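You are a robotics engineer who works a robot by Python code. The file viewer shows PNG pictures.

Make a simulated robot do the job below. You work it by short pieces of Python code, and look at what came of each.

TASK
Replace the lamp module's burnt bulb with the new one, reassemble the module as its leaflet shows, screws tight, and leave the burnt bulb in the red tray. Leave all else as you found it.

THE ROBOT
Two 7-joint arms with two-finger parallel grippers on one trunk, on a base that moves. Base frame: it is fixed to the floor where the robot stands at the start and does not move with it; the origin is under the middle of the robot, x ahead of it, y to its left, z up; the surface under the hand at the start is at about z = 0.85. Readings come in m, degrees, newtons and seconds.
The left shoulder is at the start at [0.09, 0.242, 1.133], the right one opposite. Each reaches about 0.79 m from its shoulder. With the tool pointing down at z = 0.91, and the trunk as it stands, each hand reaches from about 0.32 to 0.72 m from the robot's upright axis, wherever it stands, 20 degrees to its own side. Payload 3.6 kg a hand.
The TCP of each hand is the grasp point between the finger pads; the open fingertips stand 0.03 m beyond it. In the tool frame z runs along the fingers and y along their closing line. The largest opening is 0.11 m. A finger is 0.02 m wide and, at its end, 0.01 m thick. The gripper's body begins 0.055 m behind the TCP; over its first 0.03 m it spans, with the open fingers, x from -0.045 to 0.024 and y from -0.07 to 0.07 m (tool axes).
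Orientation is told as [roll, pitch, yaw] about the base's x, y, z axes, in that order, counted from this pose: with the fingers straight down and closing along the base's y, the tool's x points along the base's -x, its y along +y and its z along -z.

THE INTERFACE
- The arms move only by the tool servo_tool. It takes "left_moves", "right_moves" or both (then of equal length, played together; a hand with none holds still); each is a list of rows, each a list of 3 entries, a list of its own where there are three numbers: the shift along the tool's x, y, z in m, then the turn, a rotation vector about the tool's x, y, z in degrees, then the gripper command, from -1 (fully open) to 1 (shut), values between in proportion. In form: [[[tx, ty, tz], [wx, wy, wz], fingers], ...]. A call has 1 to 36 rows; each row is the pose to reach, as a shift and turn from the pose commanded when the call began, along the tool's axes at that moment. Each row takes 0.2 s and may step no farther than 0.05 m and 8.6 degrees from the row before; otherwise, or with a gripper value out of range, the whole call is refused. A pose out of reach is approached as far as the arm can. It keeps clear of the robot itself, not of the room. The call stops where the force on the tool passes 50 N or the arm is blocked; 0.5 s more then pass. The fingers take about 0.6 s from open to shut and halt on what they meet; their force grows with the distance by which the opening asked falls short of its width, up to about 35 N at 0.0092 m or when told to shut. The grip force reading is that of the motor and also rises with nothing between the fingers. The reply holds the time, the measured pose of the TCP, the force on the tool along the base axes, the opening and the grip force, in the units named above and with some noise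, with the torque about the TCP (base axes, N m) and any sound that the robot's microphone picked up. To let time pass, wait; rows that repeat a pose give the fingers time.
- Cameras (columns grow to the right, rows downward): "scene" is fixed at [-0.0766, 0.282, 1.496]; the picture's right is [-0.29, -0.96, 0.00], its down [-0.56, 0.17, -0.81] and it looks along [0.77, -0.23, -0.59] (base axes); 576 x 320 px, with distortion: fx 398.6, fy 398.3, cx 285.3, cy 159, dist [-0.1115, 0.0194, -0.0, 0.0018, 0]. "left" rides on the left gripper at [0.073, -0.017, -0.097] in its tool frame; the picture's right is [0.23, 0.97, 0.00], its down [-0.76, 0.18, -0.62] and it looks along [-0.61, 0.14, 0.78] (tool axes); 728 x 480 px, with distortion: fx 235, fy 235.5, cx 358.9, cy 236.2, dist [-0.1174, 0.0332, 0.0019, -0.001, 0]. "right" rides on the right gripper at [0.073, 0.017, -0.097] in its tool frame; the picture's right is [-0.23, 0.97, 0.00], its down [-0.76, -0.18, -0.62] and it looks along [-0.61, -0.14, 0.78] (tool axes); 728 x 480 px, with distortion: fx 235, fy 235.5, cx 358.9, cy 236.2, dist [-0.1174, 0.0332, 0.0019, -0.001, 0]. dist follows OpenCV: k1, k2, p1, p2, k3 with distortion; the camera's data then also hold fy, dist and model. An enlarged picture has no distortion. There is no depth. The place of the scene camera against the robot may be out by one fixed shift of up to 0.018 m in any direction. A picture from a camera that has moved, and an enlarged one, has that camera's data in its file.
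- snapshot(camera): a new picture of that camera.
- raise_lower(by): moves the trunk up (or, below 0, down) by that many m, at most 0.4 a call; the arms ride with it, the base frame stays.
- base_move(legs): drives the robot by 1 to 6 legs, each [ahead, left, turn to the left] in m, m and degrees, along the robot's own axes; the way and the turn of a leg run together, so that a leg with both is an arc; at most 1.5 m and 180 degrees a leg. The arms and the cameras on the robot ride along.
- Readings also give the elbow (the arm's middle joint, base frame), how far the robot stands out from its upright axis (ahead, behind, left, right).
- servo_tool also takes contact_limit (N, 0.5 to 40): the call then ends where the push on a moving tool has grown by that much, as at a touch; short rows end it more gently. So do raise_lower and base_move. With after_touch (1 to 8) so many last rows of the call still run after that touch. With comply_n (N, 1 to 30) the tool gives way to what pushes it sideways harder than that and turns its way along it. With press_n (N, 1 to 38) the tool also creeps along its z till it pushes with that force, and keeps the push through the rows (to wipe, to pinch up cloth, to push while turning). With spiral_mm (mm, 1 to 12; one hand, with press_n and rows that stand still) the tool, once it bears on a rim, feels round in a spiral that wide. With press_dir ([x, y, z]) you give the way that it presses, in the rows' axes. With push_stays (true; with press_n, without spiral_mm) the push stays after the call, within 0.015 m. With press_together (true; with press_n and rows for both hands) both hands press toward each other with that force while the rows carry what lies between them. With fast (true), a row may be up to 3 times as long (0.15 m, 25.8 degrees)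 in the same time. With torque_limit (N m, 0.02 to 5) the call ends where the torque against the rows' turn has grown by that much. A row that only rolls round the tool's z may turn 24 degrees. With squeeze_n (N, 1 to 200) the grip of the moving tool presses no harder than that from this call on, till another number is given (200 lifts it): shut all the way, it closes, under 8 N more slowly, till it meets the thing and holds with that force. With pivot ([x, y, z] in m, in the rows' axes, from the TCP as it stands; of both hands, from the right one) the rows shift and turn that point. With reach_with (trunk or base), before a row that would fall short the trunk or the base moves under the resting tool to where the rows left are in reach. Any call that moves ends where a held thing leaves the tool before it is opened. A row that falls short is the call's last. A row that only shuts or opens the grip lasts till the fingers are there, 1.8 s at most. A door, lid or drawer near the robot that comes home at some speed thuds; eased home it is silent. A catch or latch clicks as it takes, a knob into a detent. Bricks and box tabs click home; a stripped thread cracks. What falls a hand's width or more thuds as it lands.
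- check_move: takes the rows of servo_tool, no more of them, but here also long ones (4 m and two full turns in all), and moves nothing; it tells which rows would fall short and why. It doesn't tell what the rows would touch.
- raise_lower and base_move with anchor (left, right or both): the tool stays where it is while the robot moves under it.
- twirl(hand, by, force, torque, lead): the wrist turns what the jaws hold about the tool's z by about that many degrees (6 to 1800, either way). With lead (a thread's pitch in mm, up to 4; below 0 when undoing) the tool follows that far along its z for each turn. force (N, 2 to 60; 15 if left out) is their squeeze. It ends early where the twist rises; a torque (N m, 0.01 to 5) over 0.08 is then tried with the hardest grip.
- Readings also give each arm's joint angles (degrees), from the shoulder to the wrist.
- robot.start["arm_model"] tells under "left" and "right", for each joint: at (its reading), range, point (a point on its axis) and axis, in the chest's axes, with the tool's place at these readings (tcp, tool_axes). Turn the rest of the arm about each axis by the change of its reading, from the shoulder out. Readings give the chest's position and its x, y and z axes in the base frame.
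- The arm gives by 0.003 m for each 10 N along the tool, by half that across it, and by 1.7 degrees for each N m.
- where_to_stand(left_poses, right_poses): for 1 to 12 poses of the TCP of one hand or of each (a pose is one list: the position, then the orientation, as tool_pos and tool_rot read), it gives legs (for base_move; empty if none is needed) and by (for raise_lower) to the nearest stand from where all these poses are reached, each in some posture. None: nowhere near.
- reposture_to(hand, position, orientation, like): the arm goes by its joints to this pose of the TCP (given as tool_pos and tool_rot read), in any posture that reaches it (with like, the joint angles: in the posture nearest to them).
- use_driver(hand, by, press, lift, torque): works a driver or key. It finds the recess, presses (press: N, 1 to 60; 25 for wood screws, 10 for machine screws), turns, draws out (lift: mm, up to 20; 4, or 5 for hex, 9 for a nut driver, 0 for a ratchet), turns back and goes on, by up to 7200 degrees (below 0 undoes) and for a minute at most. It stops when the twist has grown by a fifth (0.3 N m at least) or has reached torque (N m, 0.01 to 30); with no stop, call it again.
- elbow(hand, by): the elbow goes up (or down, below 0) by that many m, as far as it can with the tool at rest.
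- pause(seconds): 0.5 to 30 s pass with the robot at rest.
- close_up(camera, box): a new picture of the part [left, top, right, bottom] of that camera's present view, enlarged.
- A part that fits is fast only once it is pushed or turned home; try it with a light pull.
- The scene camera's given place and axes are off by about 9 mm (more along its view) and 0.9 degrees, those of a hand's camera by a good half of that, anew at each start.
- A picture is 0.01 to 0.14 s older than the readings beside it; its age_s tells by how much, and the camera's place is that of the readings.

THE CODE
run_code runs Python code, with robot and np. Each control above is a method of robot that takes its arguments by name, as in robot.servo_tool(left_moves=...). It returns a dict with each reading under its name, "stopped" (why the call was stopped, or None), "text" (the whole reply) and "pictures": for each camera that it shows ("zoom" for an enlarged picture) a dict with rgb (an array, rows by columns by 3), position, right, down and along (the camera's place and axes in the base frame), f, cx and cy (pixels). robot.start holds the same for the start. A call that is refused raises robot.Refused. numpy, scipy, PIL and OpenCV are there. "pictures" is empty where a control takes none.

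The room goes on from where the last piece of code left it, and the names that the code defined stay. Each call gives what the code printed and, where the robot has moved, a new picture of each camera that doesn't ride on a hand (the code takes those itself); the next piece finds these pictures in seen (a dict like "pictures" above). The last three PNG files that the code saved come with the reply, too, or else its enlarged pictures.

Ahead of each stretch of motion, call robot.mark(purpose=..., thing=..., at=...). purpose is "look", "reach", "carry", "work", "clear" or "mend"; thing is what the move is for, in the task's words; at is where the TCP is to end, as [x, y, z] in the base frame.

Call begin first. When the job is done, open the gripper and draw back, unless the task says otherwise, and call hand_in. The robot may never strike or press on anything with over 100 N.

Request:
begin()

```text
The code runs in /workdir/runs/start0.
time: 0.0
left_tool_pos: [0.3946, 0.3122, 1.0576]
left_tool_rot: [0.0, 0.0, 0.2]
left_ft_force: [-0.4, -0.1, -0.6]
left_torque: [0.01, -0.01, -0.01]
left_finger_gap: 0.1099
left_grip_force: 0.0
left_joint angles: [-4.7, 127.2, 23.2, 124.3, 147.3, -87.0, 67.9]
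left_elbow: [0.1706, 0.4838, 1.3164]
right_tool_pos: [0.4109, -0.0259, 1.0669]
right_tool_rot: [0.0, 0.2, 0.0]
right_ft_force: [-1.1, 0.0, -0.5]
right_torque: [-0.02, 0.0, 0.01]
right_finger_gap: 0.1098
right_grip_force: 0.1
right_joint angles: [127.0, 18.3, -94.9, 106.6, -98.5, 104.5, -126.3]
right_elbow: [0.3665, -0.3135, 1.2636]
trunk travel left (down, up): [-0.25, 0.513]
robot x, y, heading: [0.0022, 0.001, -0.2]
stands out: [0.47, 0.27, 0.562, 0.366]
chest position: [0.0725, 0.0007, 1.1369]
chest axes: [[0.9805, 0.0, -0.1965], [0.0, 1.0, -0.0001], [0.1965, 0.0001, 0.9805]]
at 0 s; pictures: scene
```

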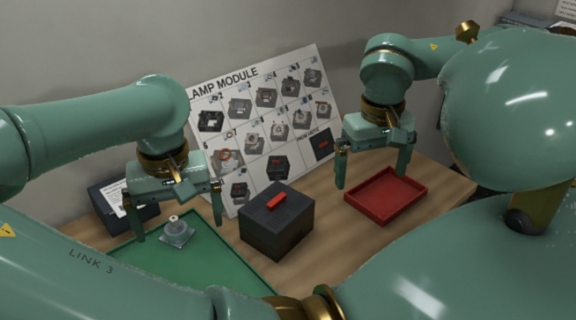

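```python
from PIL import Image
import cv2
print(robot.start.keys())
def save(p,name,scale=1):
    im=Image.fromarray(np.asarray(p['rgb']).astype(np.uint8))
    if scale!=1: im=im.resize((int(im.width*scale),int(im.height*scale)),Image.LANCZOS)
    im.save(name)
l=robot.snapshot(camera='left'); r=robot.snapshot(camera='right')
print(l['text']); print({k:v for k,v in l['pictures']['left'].items() if k!='rgb'})
save(l['pictures']['left'],'l.png',1.5); save(r['pictures']['right'],'r.png',1.5)
z=robot.close_up(camera='scene',box=[180,35,350,225])
print(z['text']); print({k:v for k,v in z['pictures']['zoom'].items() if k!='rgb'})
save(z['pictures']['zoom'],'z.png')
print(robot.start['arm_model'])
```

```text
dict_keys(['stopped', 'text', 'time', 'left_tool_pos', 'left_tool_rot', 'left_ft_force', 'left_torque', 'left_finger_gap', 'left_grip_force', 'left_joint angles', 'left_elbow', 'right_tool_pos', 'right_tool_rot', 'right_ft_force', 'right_torque', 'right_finger_gap', 'right_grip_force', 'right_joint angles', 'right_elbow', 'trunk travel left (down, up)', 'robot x, y, heading', 'stands out', 'chest position', 'chest axes', 'pictures', 'arm_model'])
taken
{'position': array([0.3215, 0.2956, 1.1545]), 'right': array([-2.288e-01,  9.735e-01,  1.000e-04]), 'down': array([0.7614, 0.1789, 0.6231]), 'along': array([ 0.6066,  0.1427, -0.7821]), 'f': 235.0, 'cx': 358.9, 'cy': 236.2, 'fy': 235.5, 'dist': array([-0.1174,  0.0332,  0.0019, -0.001 ,  0.    ]), 'model': 'radial', 'age_s': 0.044}
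1.65 times; it has an f, cx and cy of its own
{'position': array([-0.0766,  0.282 ,  1.496 ]), 'right': array([-0.2863, -0.9581,  0.    ]), 'down': array([-0.5642,  0.1686, -0.8082]), 'along': array([ 0.7744, -0.2314, -0.5889]), 'f': 659.6, 'cx': 322.7, 'cy': 209.3, 'age_s': 0.082}
{'left': {'at': [-4.73, 127.24, 23.22, 124.33, 147.34, -87.02, 67.91], 'range': [[-66.0, 170.0], [-23.0, 147.0], [-147.0, 147.0], [2.0, 144.0], [-164.0, 164.0], [-164.0, 164.0], [-172.0, 172.0]], 'point': [[0.0193, 0.1735, 0.0002], [0.0193, 0.2416, 0.0002], [0.024, 0.3161, 0.0567], [0.0622, 0.483, 0.1953], [0.148, 0.4387, 0.2005], [0.2948, 0.3122, 0.1723], [0.3057, 0.3122, 0.1184]], 'axis': [[0.0, -1.0, -0.0001], [0.9966, 0.0, -0.0819], [-0.0495, -0.796, -0.6032], [0.333, 0.5563, -0.7614], [-0.7496, 0.646, 0.1441], [-0.885, -0.3267, 0.3318], [-0.1975, -0.0003, 0.9803]], 'slides': [False, False, False, False, False, False, False], 'tcp': [0.3323, 0.3122, -0.014], 'tool_axes': [[-0.9803, -0.0011, -0.1975], [-0.0012, 1.0, 0.0001], [0.1975, 0.0003, -0.9803]]}, 'right': {'at': [126.97, 18.28, -94.94, 106.65, -98.54, 104.5, -126.34], 'range': [[-66.0, 170.0], [-23.0, 147.0], [-147.0, 147.0], [2.0, 144.0], [-164.0, 164.0], [-164.0, 164.0], [-172.0, 172.0]], 'point': [[0.0194, -0.1738, 0.0002], [0.0194, -0.2419, 0.0001], [0.0903, -0.2712, 0.0536], [0.2647, -0.3122, 0.1819], [0.295, -0.2212, 0.1943], [0.309, -0.0261, 0.1847], [0.3198, -0.0261, 0.1308]], 'axis': [[0.0, -1.0, -0.0001], [0.6018, 0.0001, -0.7987], [0.7583, -0.3138, 0.5714], [-0.578, 0.0816, 0.8119], [0.0715, 0.9962, -0.0492], [-0.5861, 0.5131, -0.6271], [0.196, 0.0002, -0.9806]], 'slides': [False, False, False, False, False, False, False], 'tcp': [0.3463, -0.0261, -0.0016], 'tool_axes': [[-0.9806, -0.0001, -0.196], [-0.0001, 1.0, 0.0002],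 [0.196, 0.0002, -0.9806]]}}
at 0 s; pictures: l.png, r.png, z.png
```

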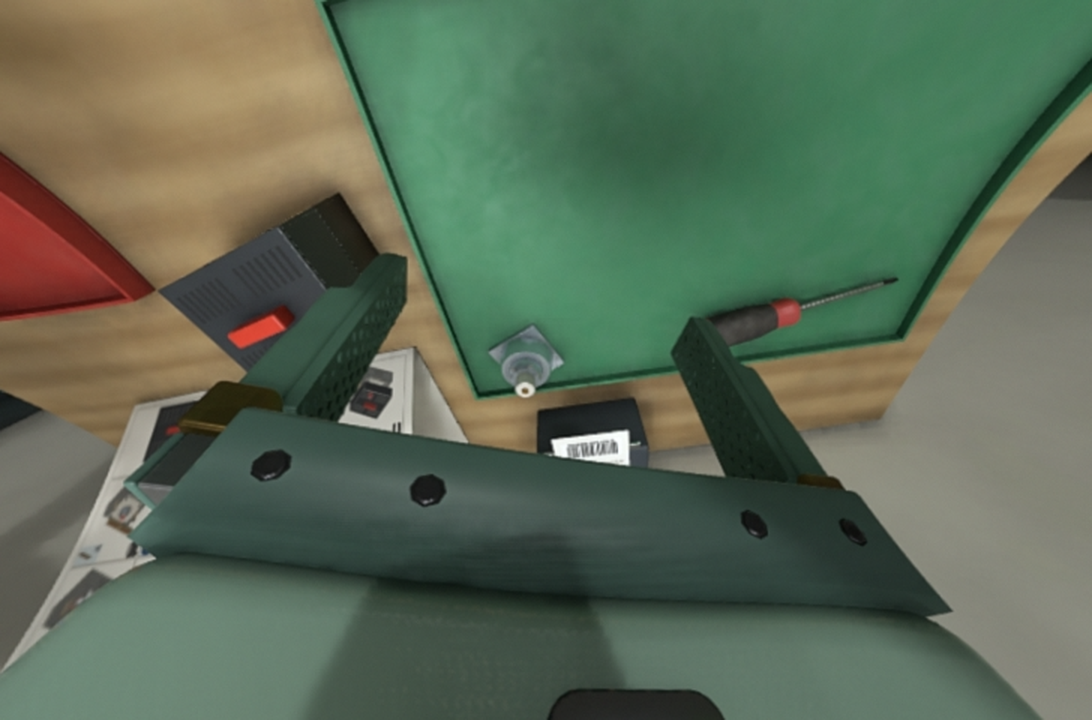

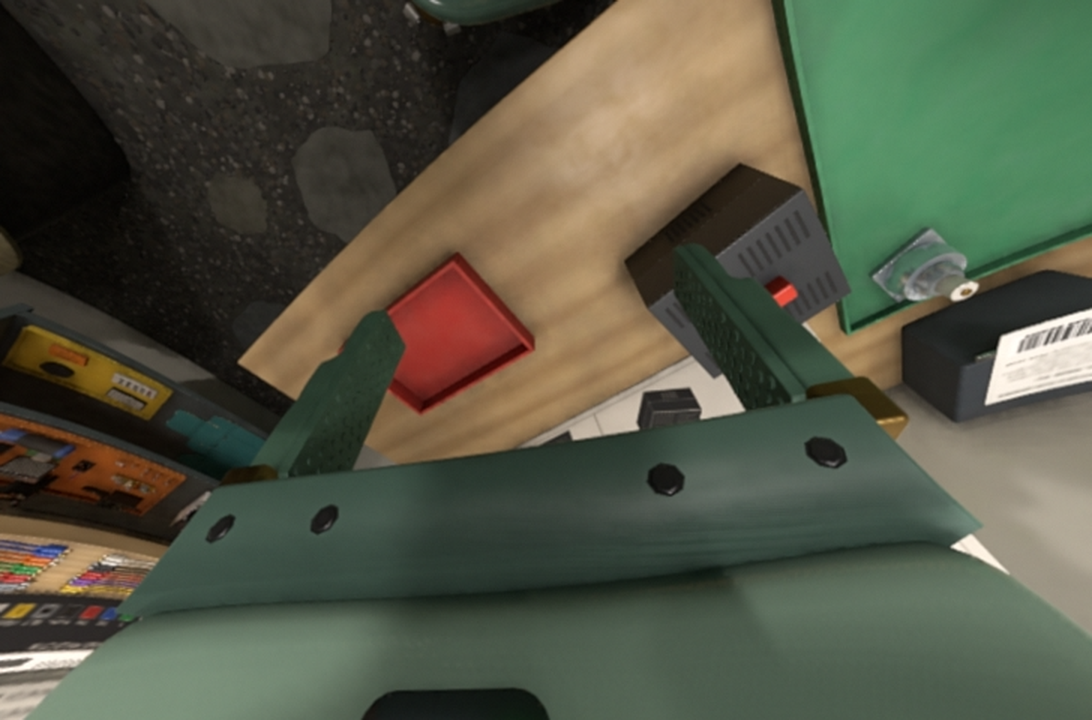

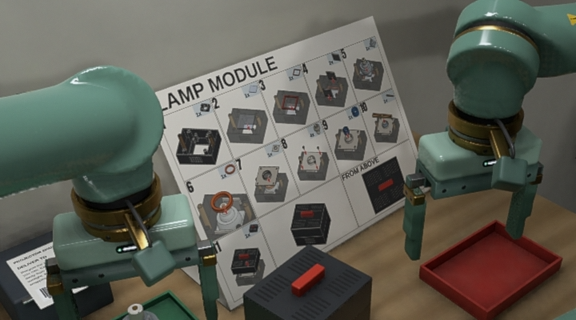

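```python
def zoom(cam,box,name,scale=2):
    z=robot.close_up(camera=cam,box=list(box))
    p=z['pictures']['zoom']
    save(p,name,scale)
    return p
zs=[]
zs.append(zoom('scene',[186,80,282,134],'a.png'))
zs.append(zoom('scene',[246,52,342,106],'b.png'))
zs.append(zoom('scene',[200,122,296,176],'c.png'))
```

```text
at 0 s; pictures: a.png, b.png, c.png
```

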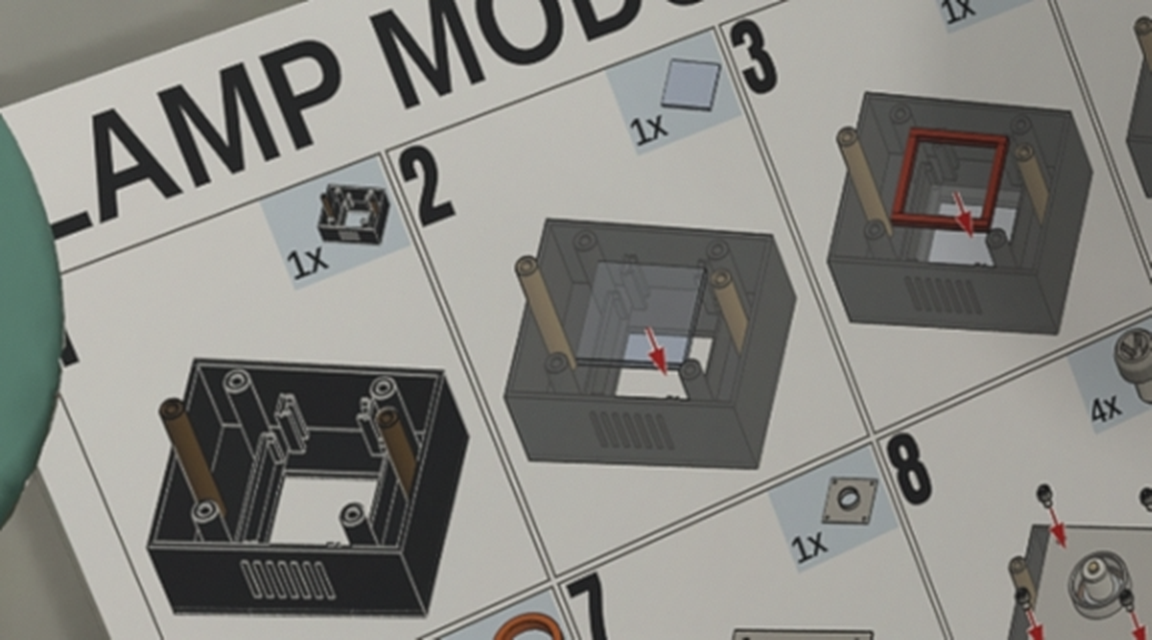

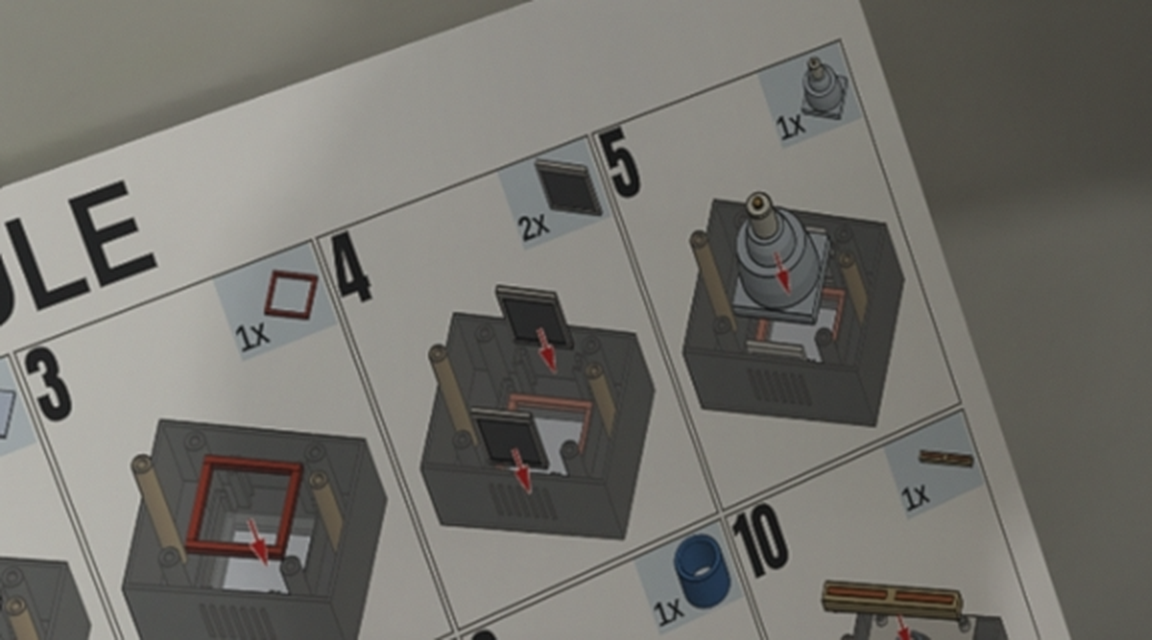

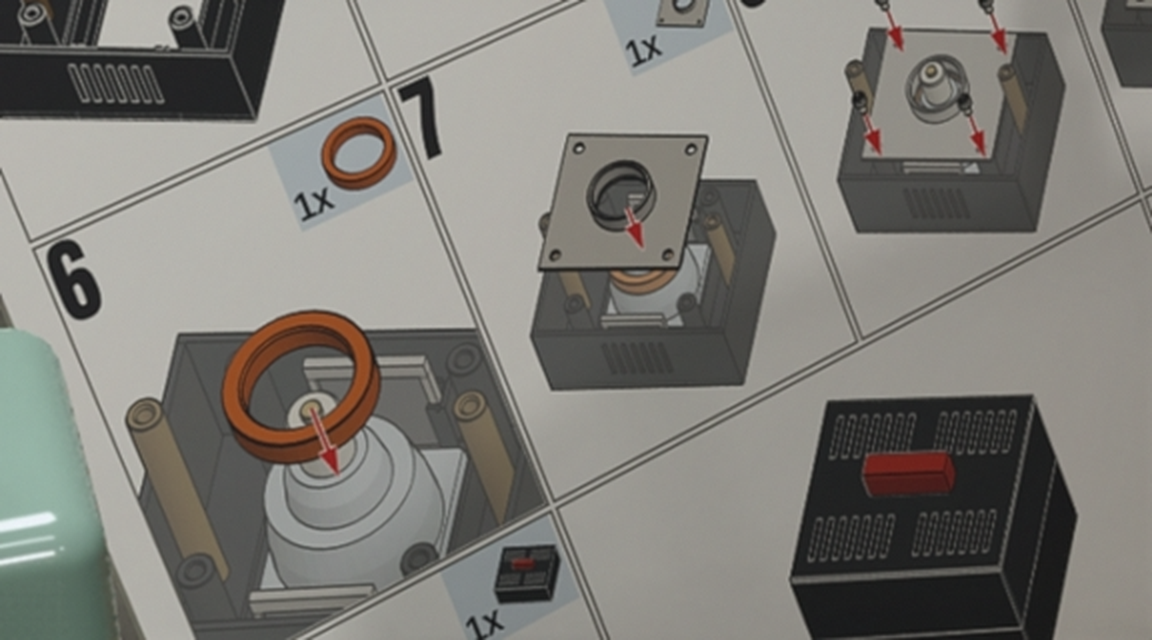

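```python
zs.append(zoom('scene',[256,88,352,142],'a.png'))
zs.append(zoom('scene',[210,152,306,206],'b.png'))
zs.append(zoom('scene',[260,120,356,174],'c.png'))
```

```text
at 0 s; pictures: a.png, b.png, c.png
```

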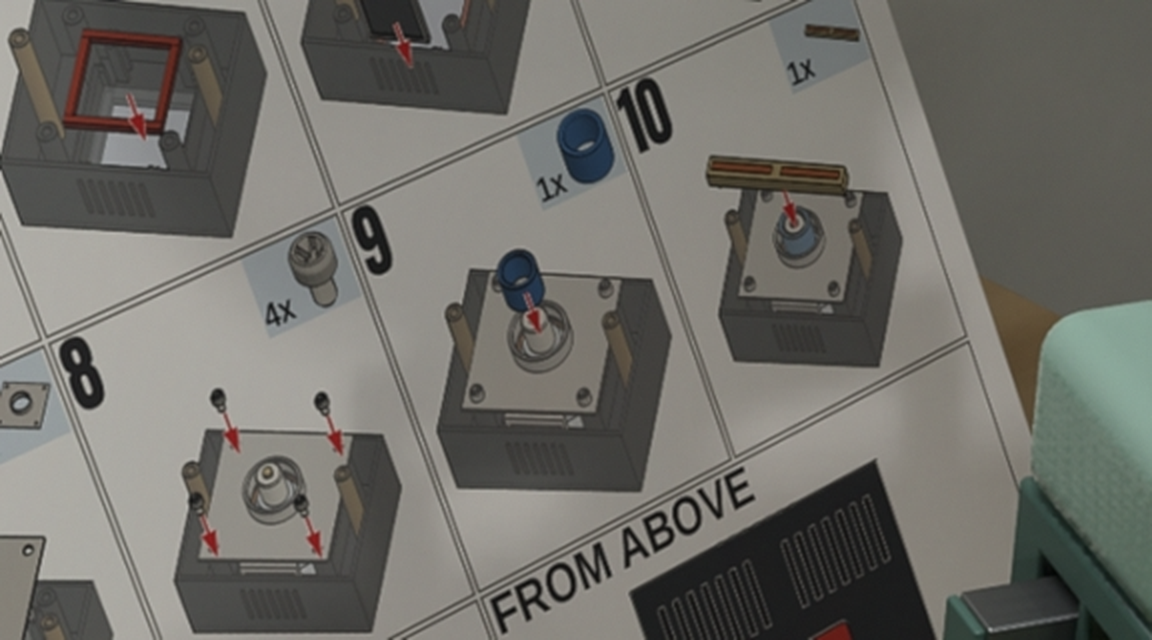

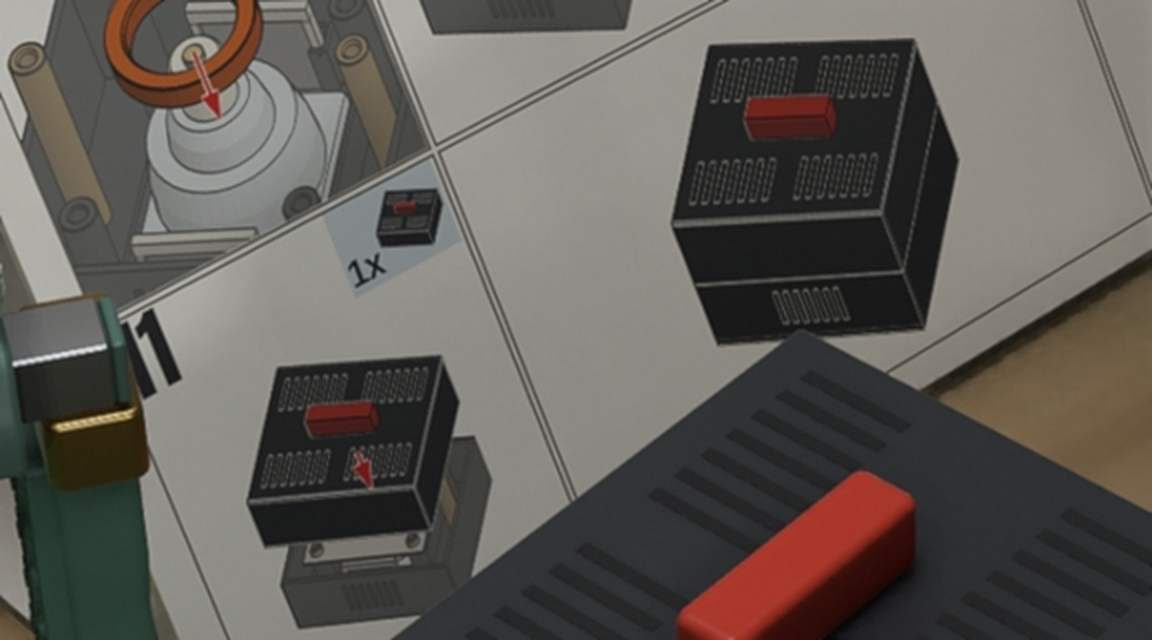

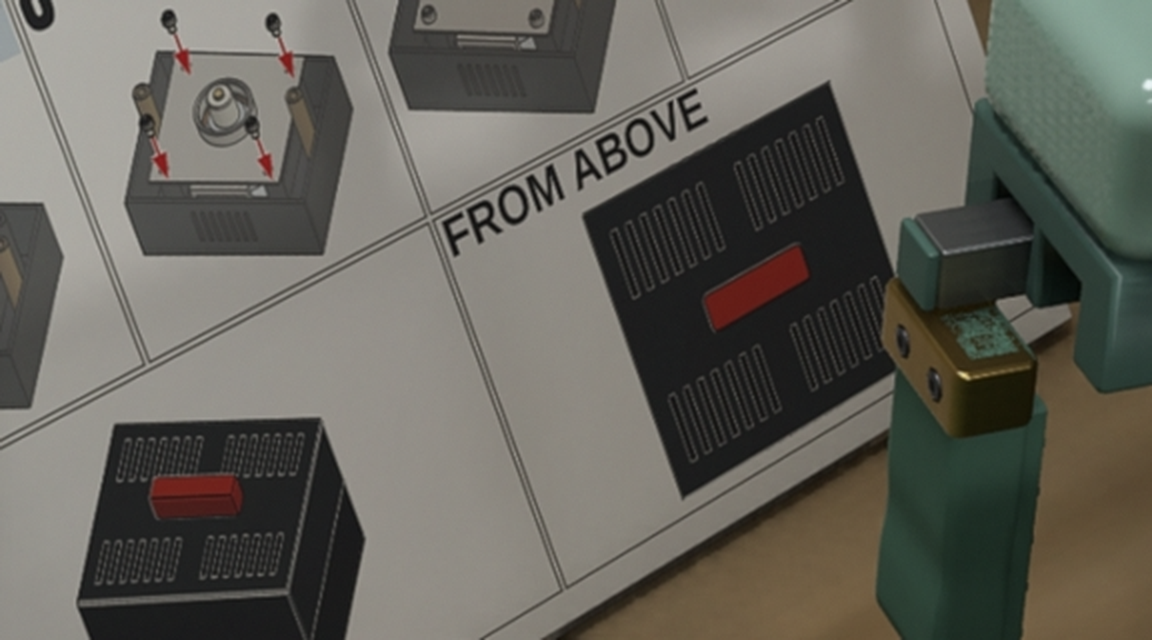

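```python
zs.append(zoom('scene',[225,175,335,265],'a.png'))
zs.append(zoom('left',[440,160,620,260],'b.png'))
zs.append(zoom('left',[290,200,411,280],'c.png'))
```

```text
at 0 s; pictures: a.png, b.png, c.png
```

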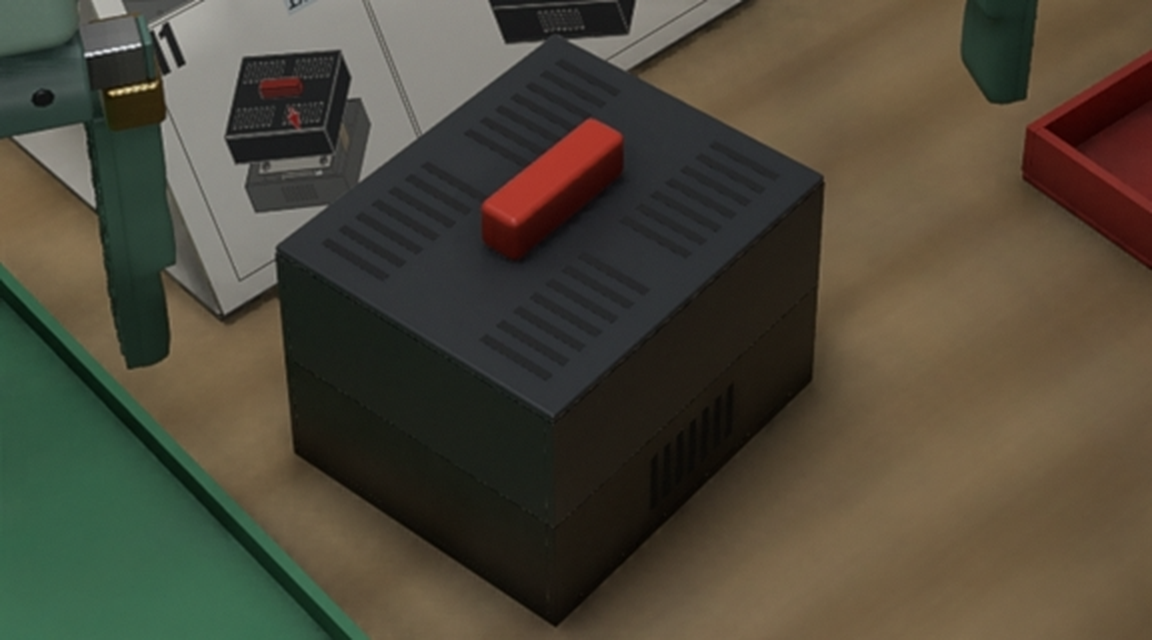

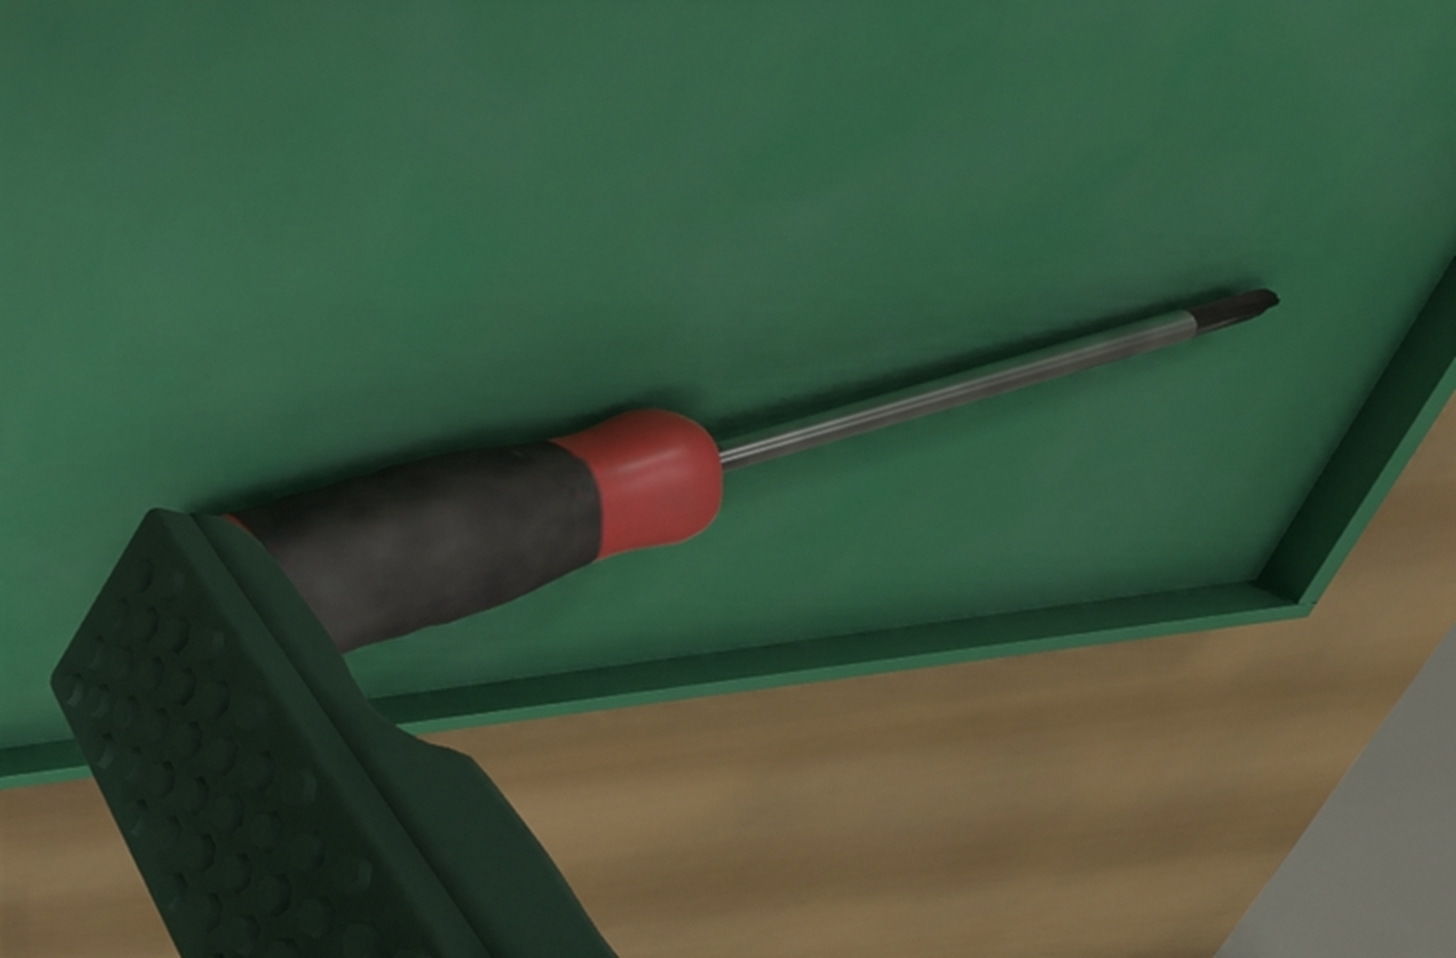

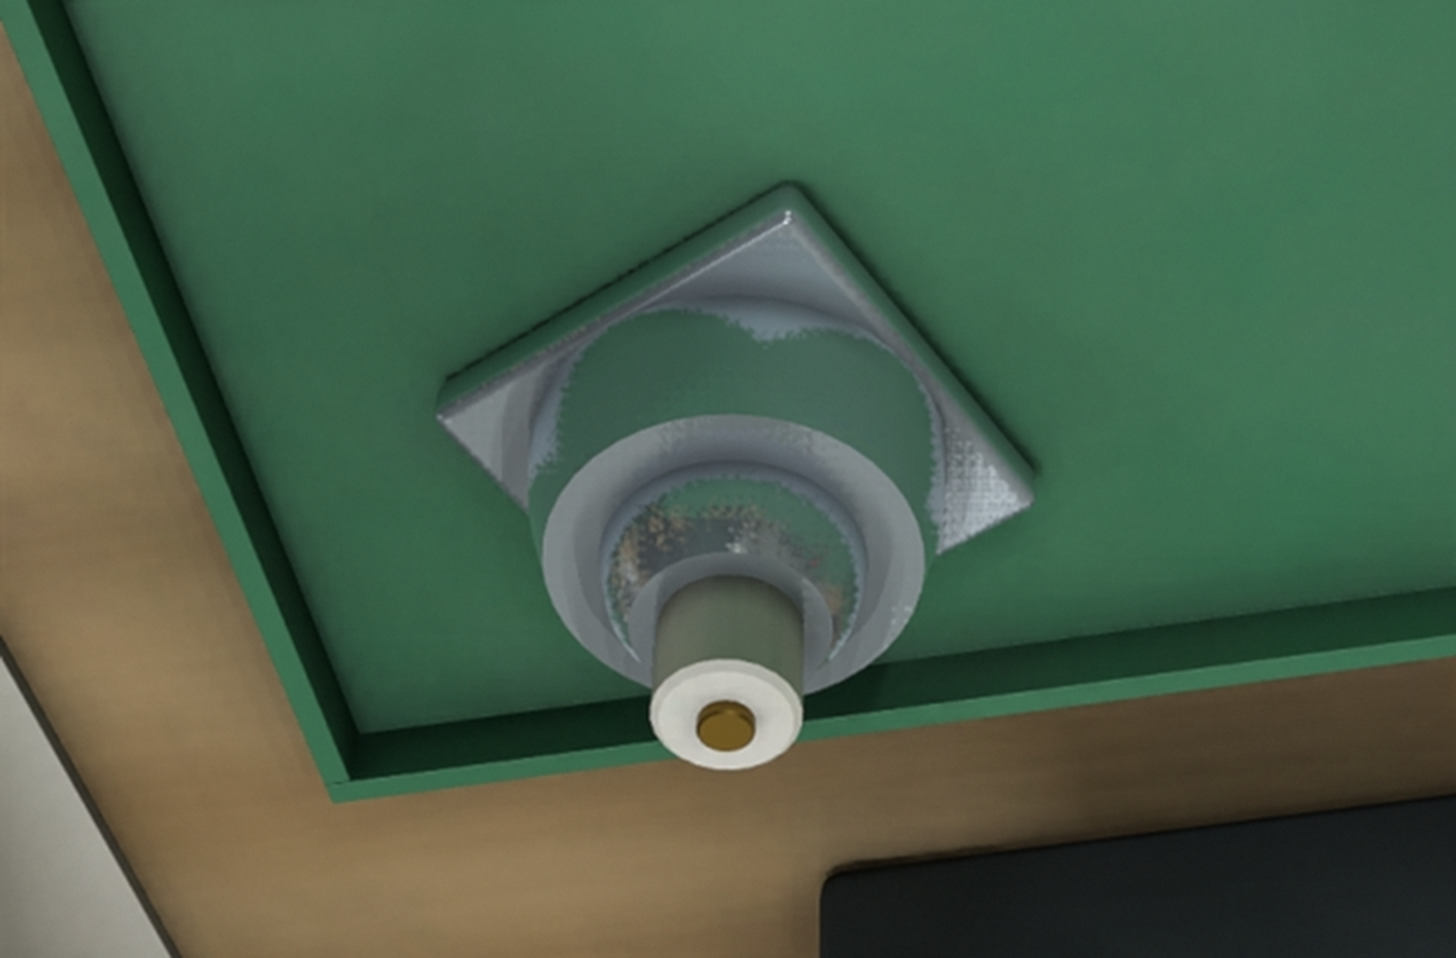

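```python
zs.append(zoom('scene',[80,170,240,260],'a.png'))
zs.append(zoom('scene',[130,205,226,259],'b.png'))
zs.append(zoom('right',[400,90,660,260],'c.png'))
```

```text
at 0 s; pictures: a.png, b.png, c.png
```

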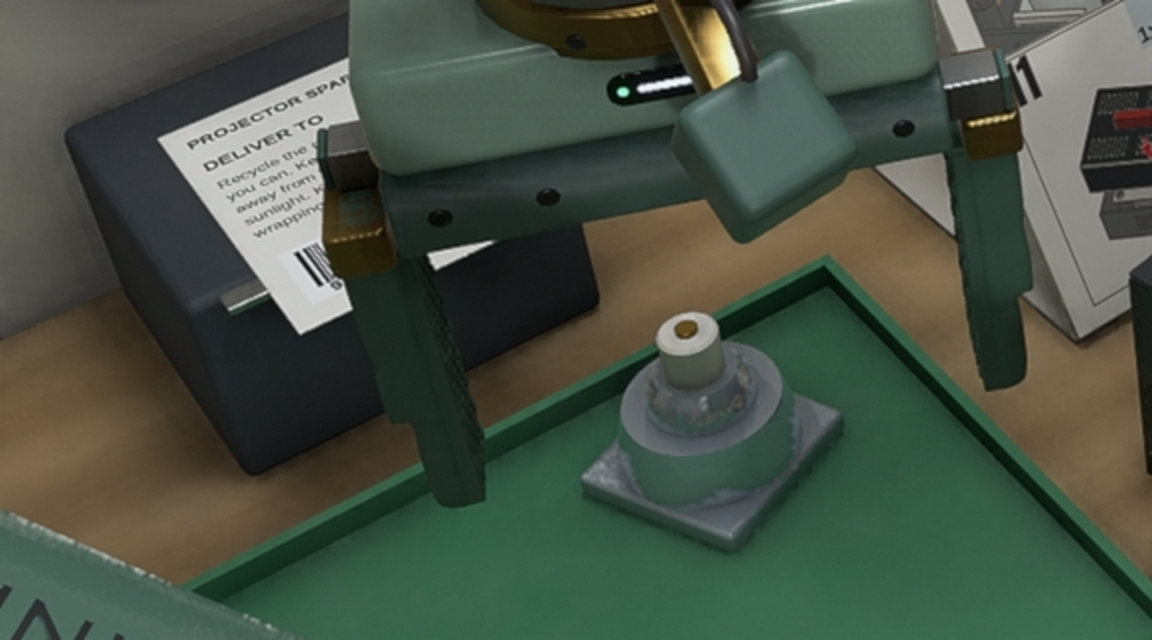

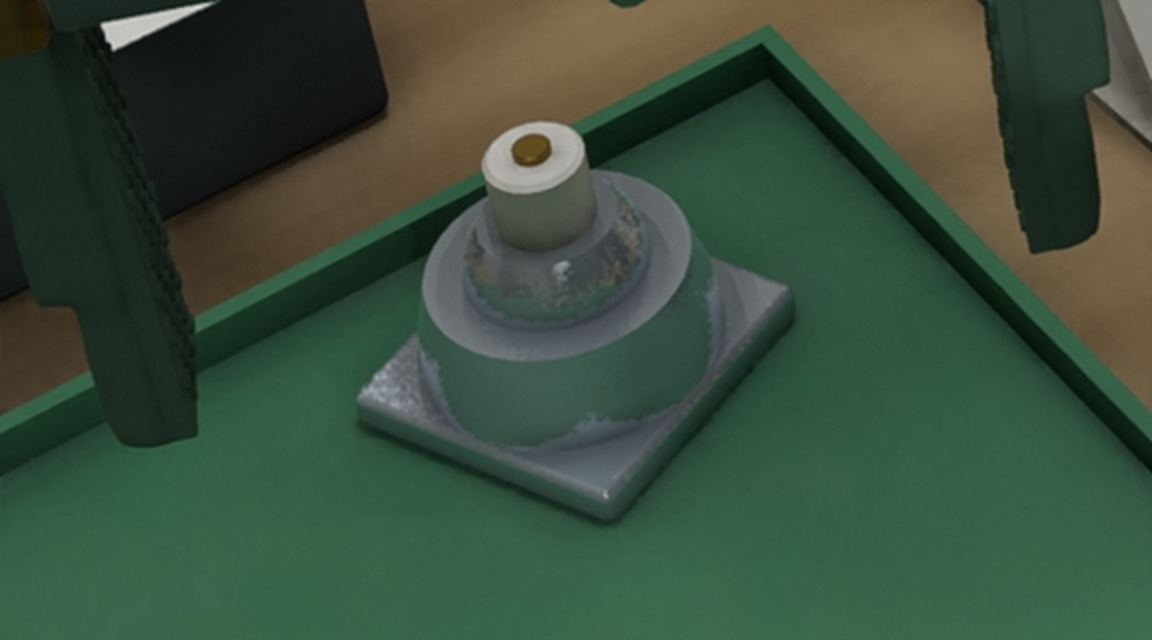

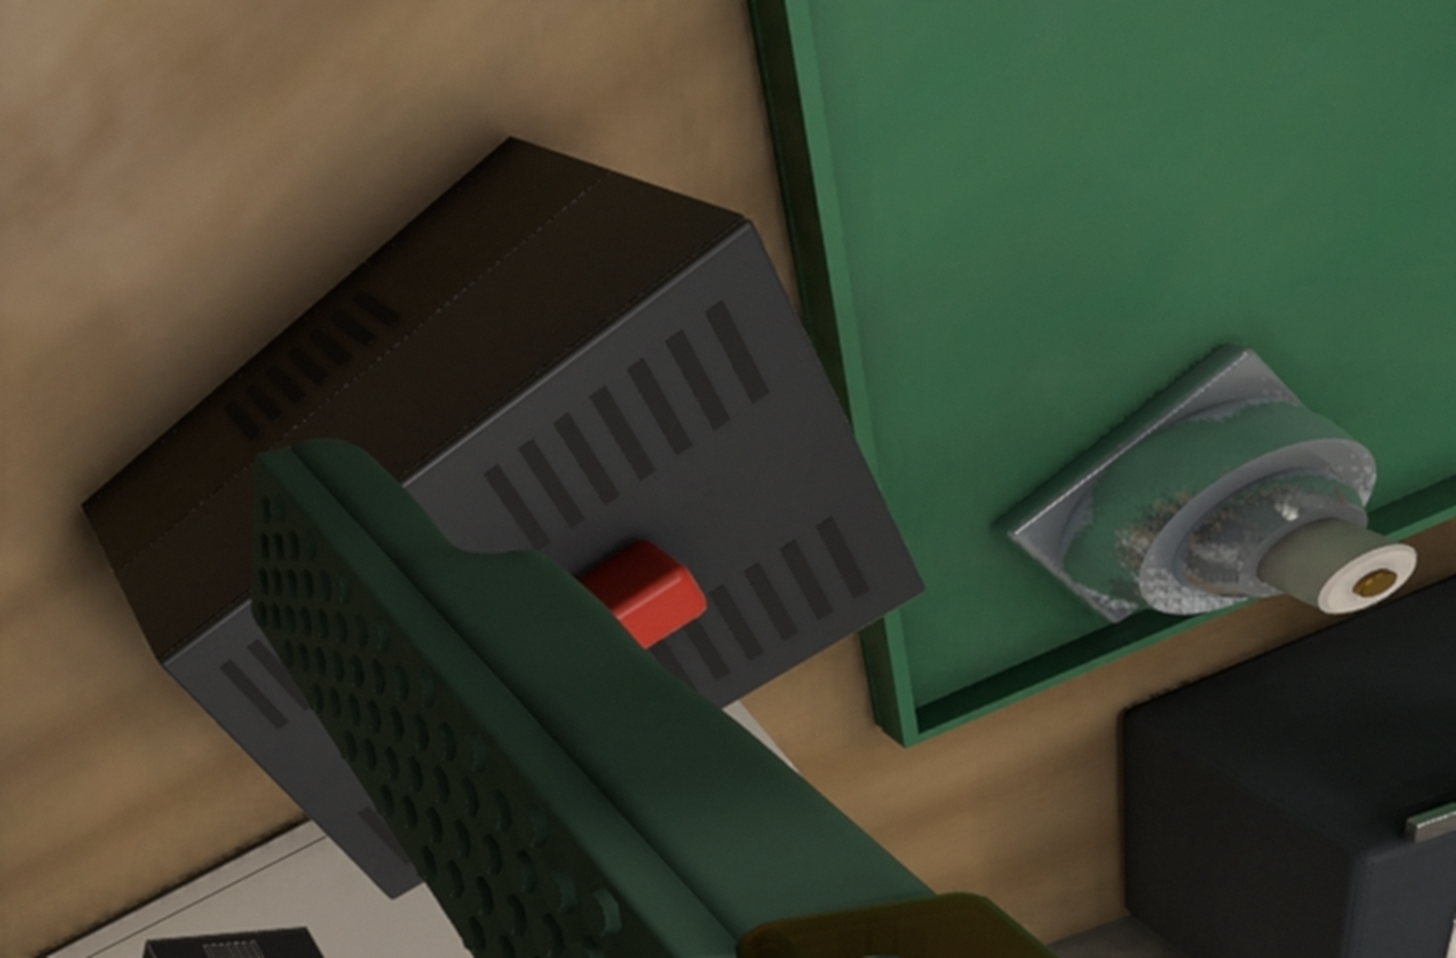

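```python
from scipy.spatial.transform import Rotation as Rot
from scipy.optimize import least_squares
np.set_printoptions(precision=4,suppress=True,linewidth=160)
def ray(p,uv,scale=2):
    u=(uv[0]+0.5)/scale-0.5; v=(uv[1]+0.5)/scale-0.5
    f=p['f']; fy=p.get('fy',f)
    if 'dist' in p and p['dist'] is not None:
        K=np.array([[f,0,p['cx']],[0,fy,p['cy']],[0,0,1.]])
        xy=cv2.undistortPointsIter(np.array([[[u,v]]],float),K,np.array(p['dist'],float),None,None,(3,100,1e-9))[0,0]
    else: xy=np.array([(u-p['cx'])/f,(v-p['cy'])/fy])
    d=xy[0]*np.array(p['right'])+xy[1]*np.array(p['down'])+np.array(p['along'])
    return np.array(p['position'],float),d/np.linalg.norm(d)
def proj(p,X,scale=2):
    X=np.atleast_2d(X)-np.array(p['position'])
    c=np.stack([X@p['right'],X@p['down'],X@p['along']],1)
    x=c[:,0]/c[:,2]; y=c[:,1]/c[:,2]
    if 'dist' in p and p['dist'] is not None:
        k1,k2,p1,p2,k3=p['dist']; r2=x*x+y*y; s=1+k1*r2+k2*r2*r2+k3*r2**3
        x,y=x*s+2*p1*x*y+p2*(r2+2*x*x), y*s+p1*(r2+2*y*y)+2*p2*x*y
    u=x*p['f']+p['cx']; v=y*p.get('fy',p['f'])+p['cy']
    return (np.stack([u,v],1)+0.5)*scale-0.5
def tri(*rs):
    A=np.zeros((3,3)); b=np.zeros(3)
    for o,d in rs:
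        M=np.eye(3)-np.outer(d,d); A+=M; b+=M@o
    X=np.linalg.solve(A,b)
    return X,[round(1000*np.linalg.norm(np.cross(X-o,d)),1) for o,d in rs]
def onz(r,z):
    o,d=r; return o+d*(z-o[2])/d[2]
print('bulb top',tri(ray(zs[10],(532,148)),ray(zs[8],(726,729)),ray(zs[11],(1378,583))))
print('bulb top LR',tri(ray(zs[8],(726,729)),ray(zs[11],(1378,583))))
print('mat corner',tri(ray(zs[10],(768,26)),ray(zs[8],(333,802)),ray(zs[11],(906,746))))
print('mat corner LR',tri(ray(zs[8],(333,802)),ray(zs[11],(906,746))))
for n,a,b in [('A',(557,35),(395,897)),('B',(824,179),(163,663)),('C',(553,417),(750,220)),('D',(277,247),(925,590)),('C0',(556,626),(511,136)),('B0',(812,379),(83,505))]:
    print(n,tri(ray(zs[6],a),ray(zs[11],b)))
zs.append(zoom('left',[90,110,290,270],'a.png'))
zs.append(zoom('right',[220,150,400,290],'b.png'))
zs.append(zoom('scene',[330,160,440,230],'c.png'))
```

```text
bulb top (array([0.5565, 0.3371, 0.9104]), [np.float64(2.9), np.float64(1.8), np.float64(4.4)])
bulb top LR (array([0.5565, 0.3381, 0.9083]), [np.float64(3.0), np.float64(3.0)])
mat corner (array([0.6336, 0.2924, 0.8595]), [np.float64(3.3), np.float64(2.1), np.float64(5.4)])
mat corner LR (array([0.6326, 0.2922, 0.8582]), [np.float64(3.8), np.float64(3.8)])
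A (array([0.5867, 0.1017, 0.9328]), [np.float64(4.1), np.float64(4.1)])
B (array([0.4957, 0.0434, 0.9353]), [np.float64(4.7), np.float64(4.7)])
C (array([0.4234, 0.147 , 0.9398]), [np.float64(4.4), np.float64(4.4)])
D (array([0.5132, 0.2057, 0.9364]), [np.float64(3.7), np.float64(3.7)])
C0 (array([0.4226, 0.1464, 0.8548]), [np.float64(5.2), np.float64(5.2)])
B0 (array([0.4932, 0.0426, 0.853 ]), [np.float64(6.1), np.float64(6.1)])
at 0 s; pictures: a.png, b.png, c.png
```

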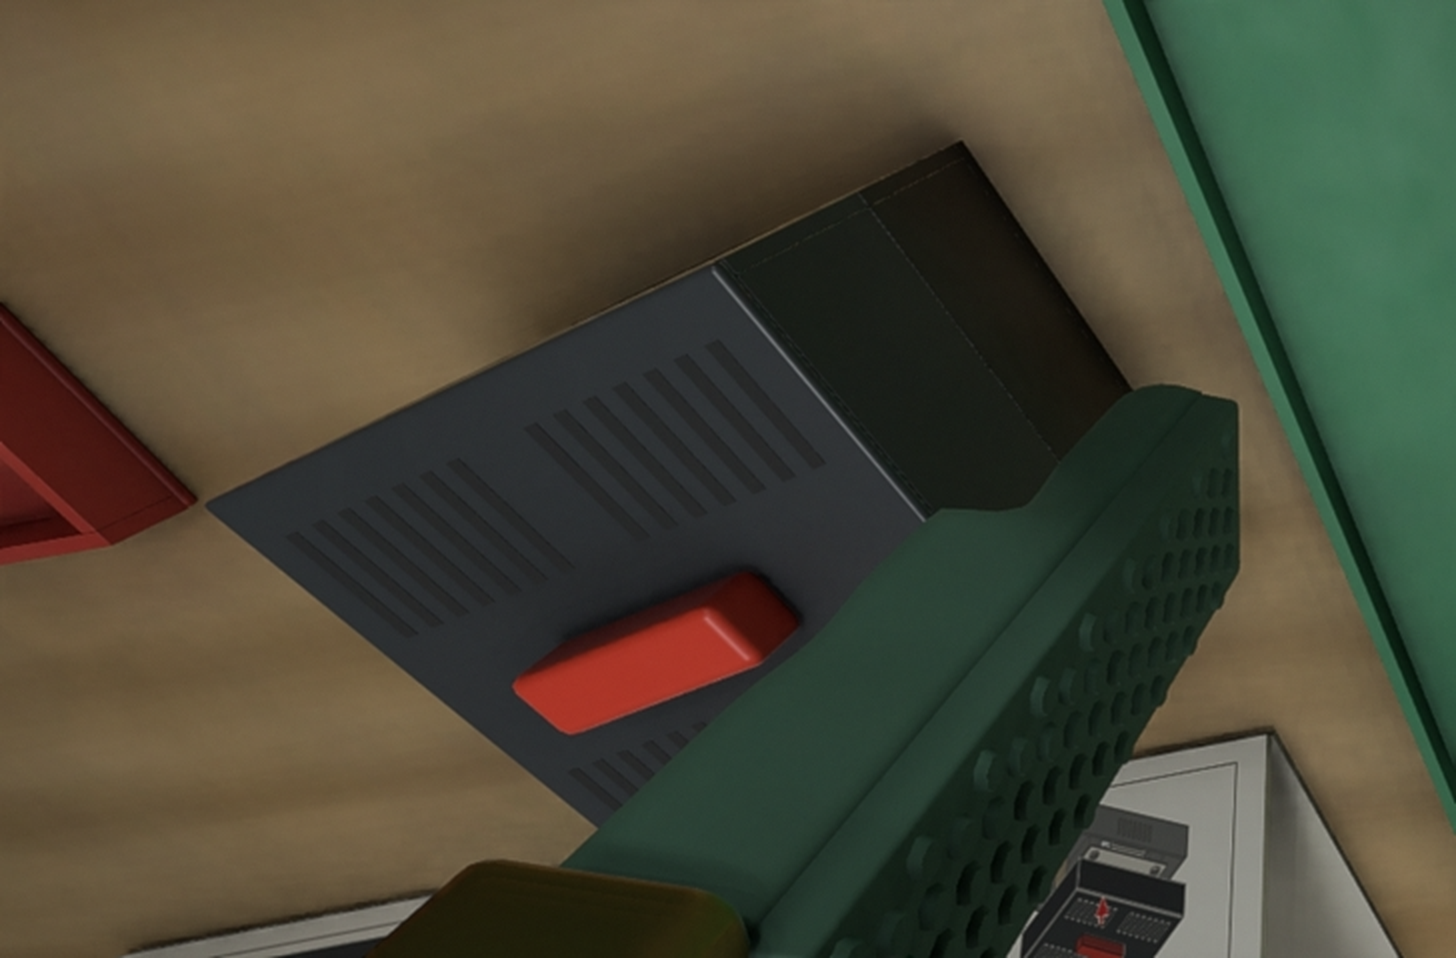

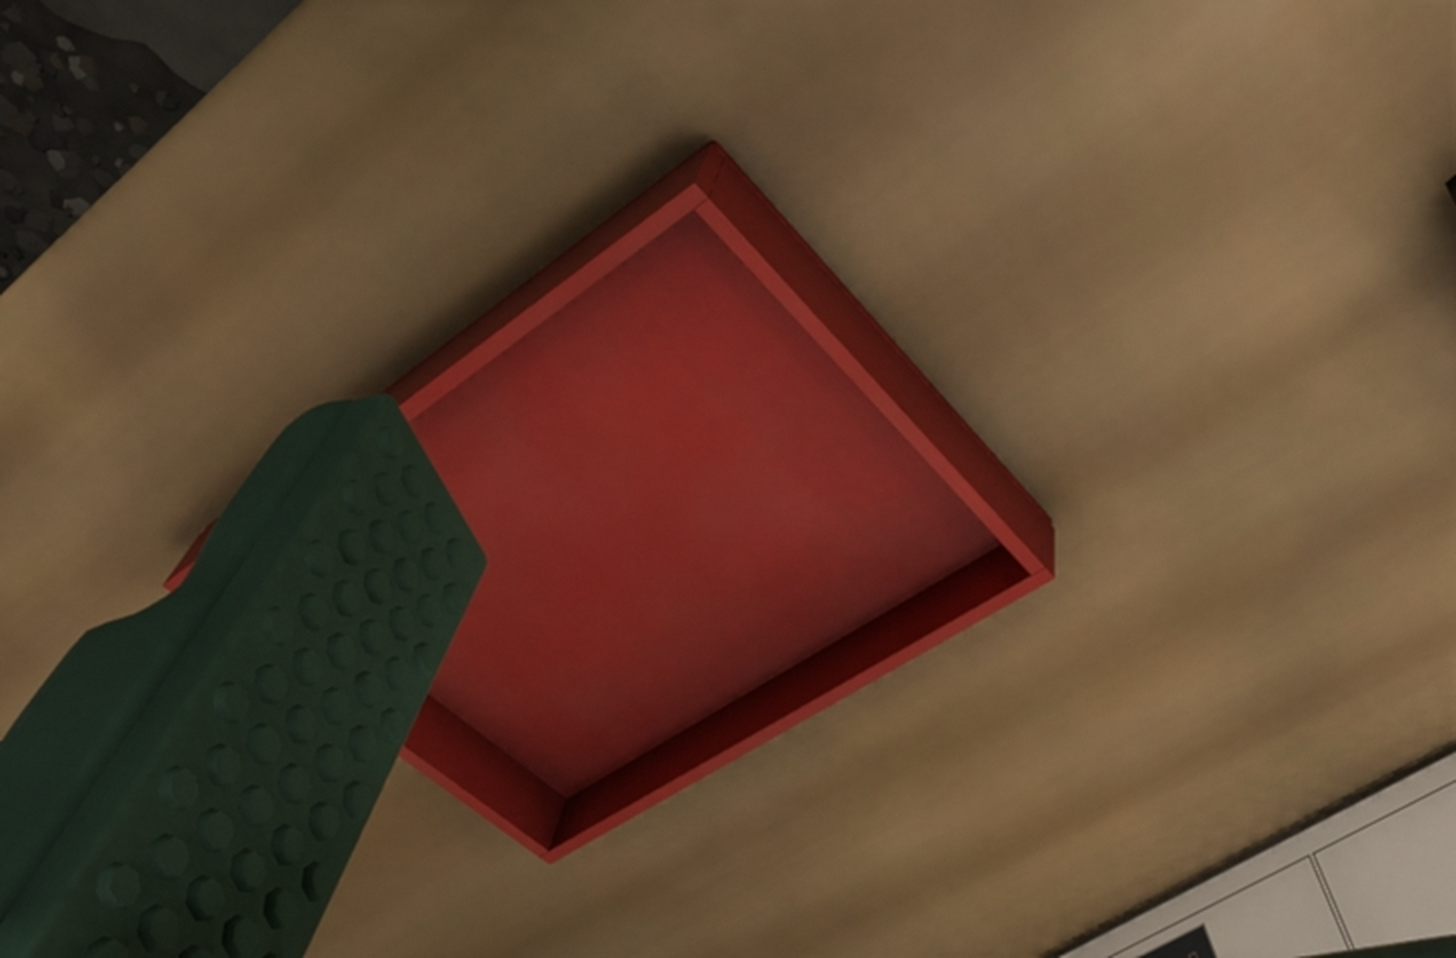

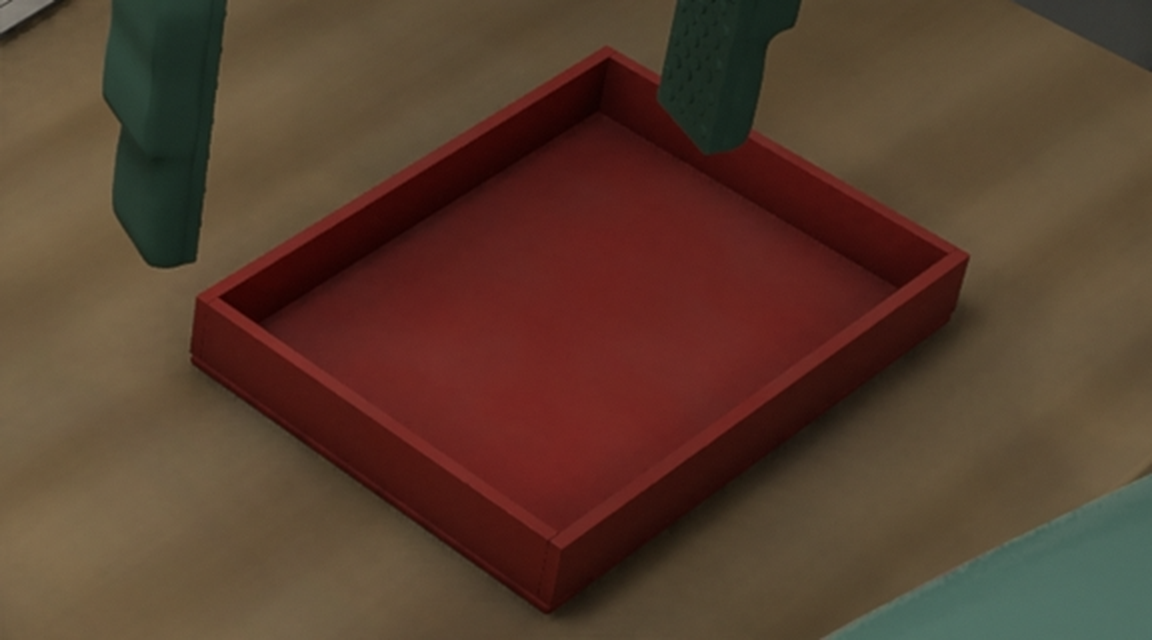

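```python
L0=l['pictures']['left']; R0=r['pictures']['right']; S0=robot.start['pictures']['scene']
def ortho(p,z,x0,x1,y0,y1,res):
    xs=np.arange(x1,x0,-res); ys=np.arange(y1,y0,-res)
    X,Y=np.meshgrid(xs,ys,indexing='ij')
    P=np.stack([X.ravel(),Y.ravel(),np.full(X.size,z)],1)
    uv=proj(p,P,1); ok=((P-p['position'])@p['along'])>0.01
    c=(P-p['position']); rr=np.hypot(c@p['right'],c@p['down'])/np.maximum(c@p['along'],1e-6); ok&=rr<2.2
    uv[~ok]=-10
    return cv2.remap(np.asarray(p['rgb']).astype(np.uint8),uv[:,0].reshape(X.shape).astype(np.float32),uv[:,1].reshape(X.shape).astype(np.float32),cv2.INTER_CUBIC)
def grid(im,x0,x1,y0,y1,res,step):
    im=im.copy()
    for x in np.arange(np.ceil(x0/step)*step,x1,step):
        v=int(round((x1-x)/res)); cv2.line(im,(0,v),(im.shape[1],v),(255,255,0),1); cv2.putText(im,'%.2f'%x,(2,v-2),0,0.45,(255,255,255),1)
    for y in np.arange(np.ceil(y0/step)*step,y1,step):
        u=int(round((y1-y)/res)); cv2.line(im,(u,0),(u,im.shape[0]),(255,255,0),1); cv2.putText(im,'%.2f'%y,(u+2,12),0,0.45,(255,255,255),1)
    return im
box=(0.1,0.85,-0.4,0.85,0.001)
for p,n in [(L0,'a.png'),(R0,'b.png'),(S0,'c.png')]:
    Image.fromarray(grid(ortho(p,0.85,*box),*box,0.1)).save(n)
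```

```text
at 0 s; pictures: a.png, b.png, c.png
```

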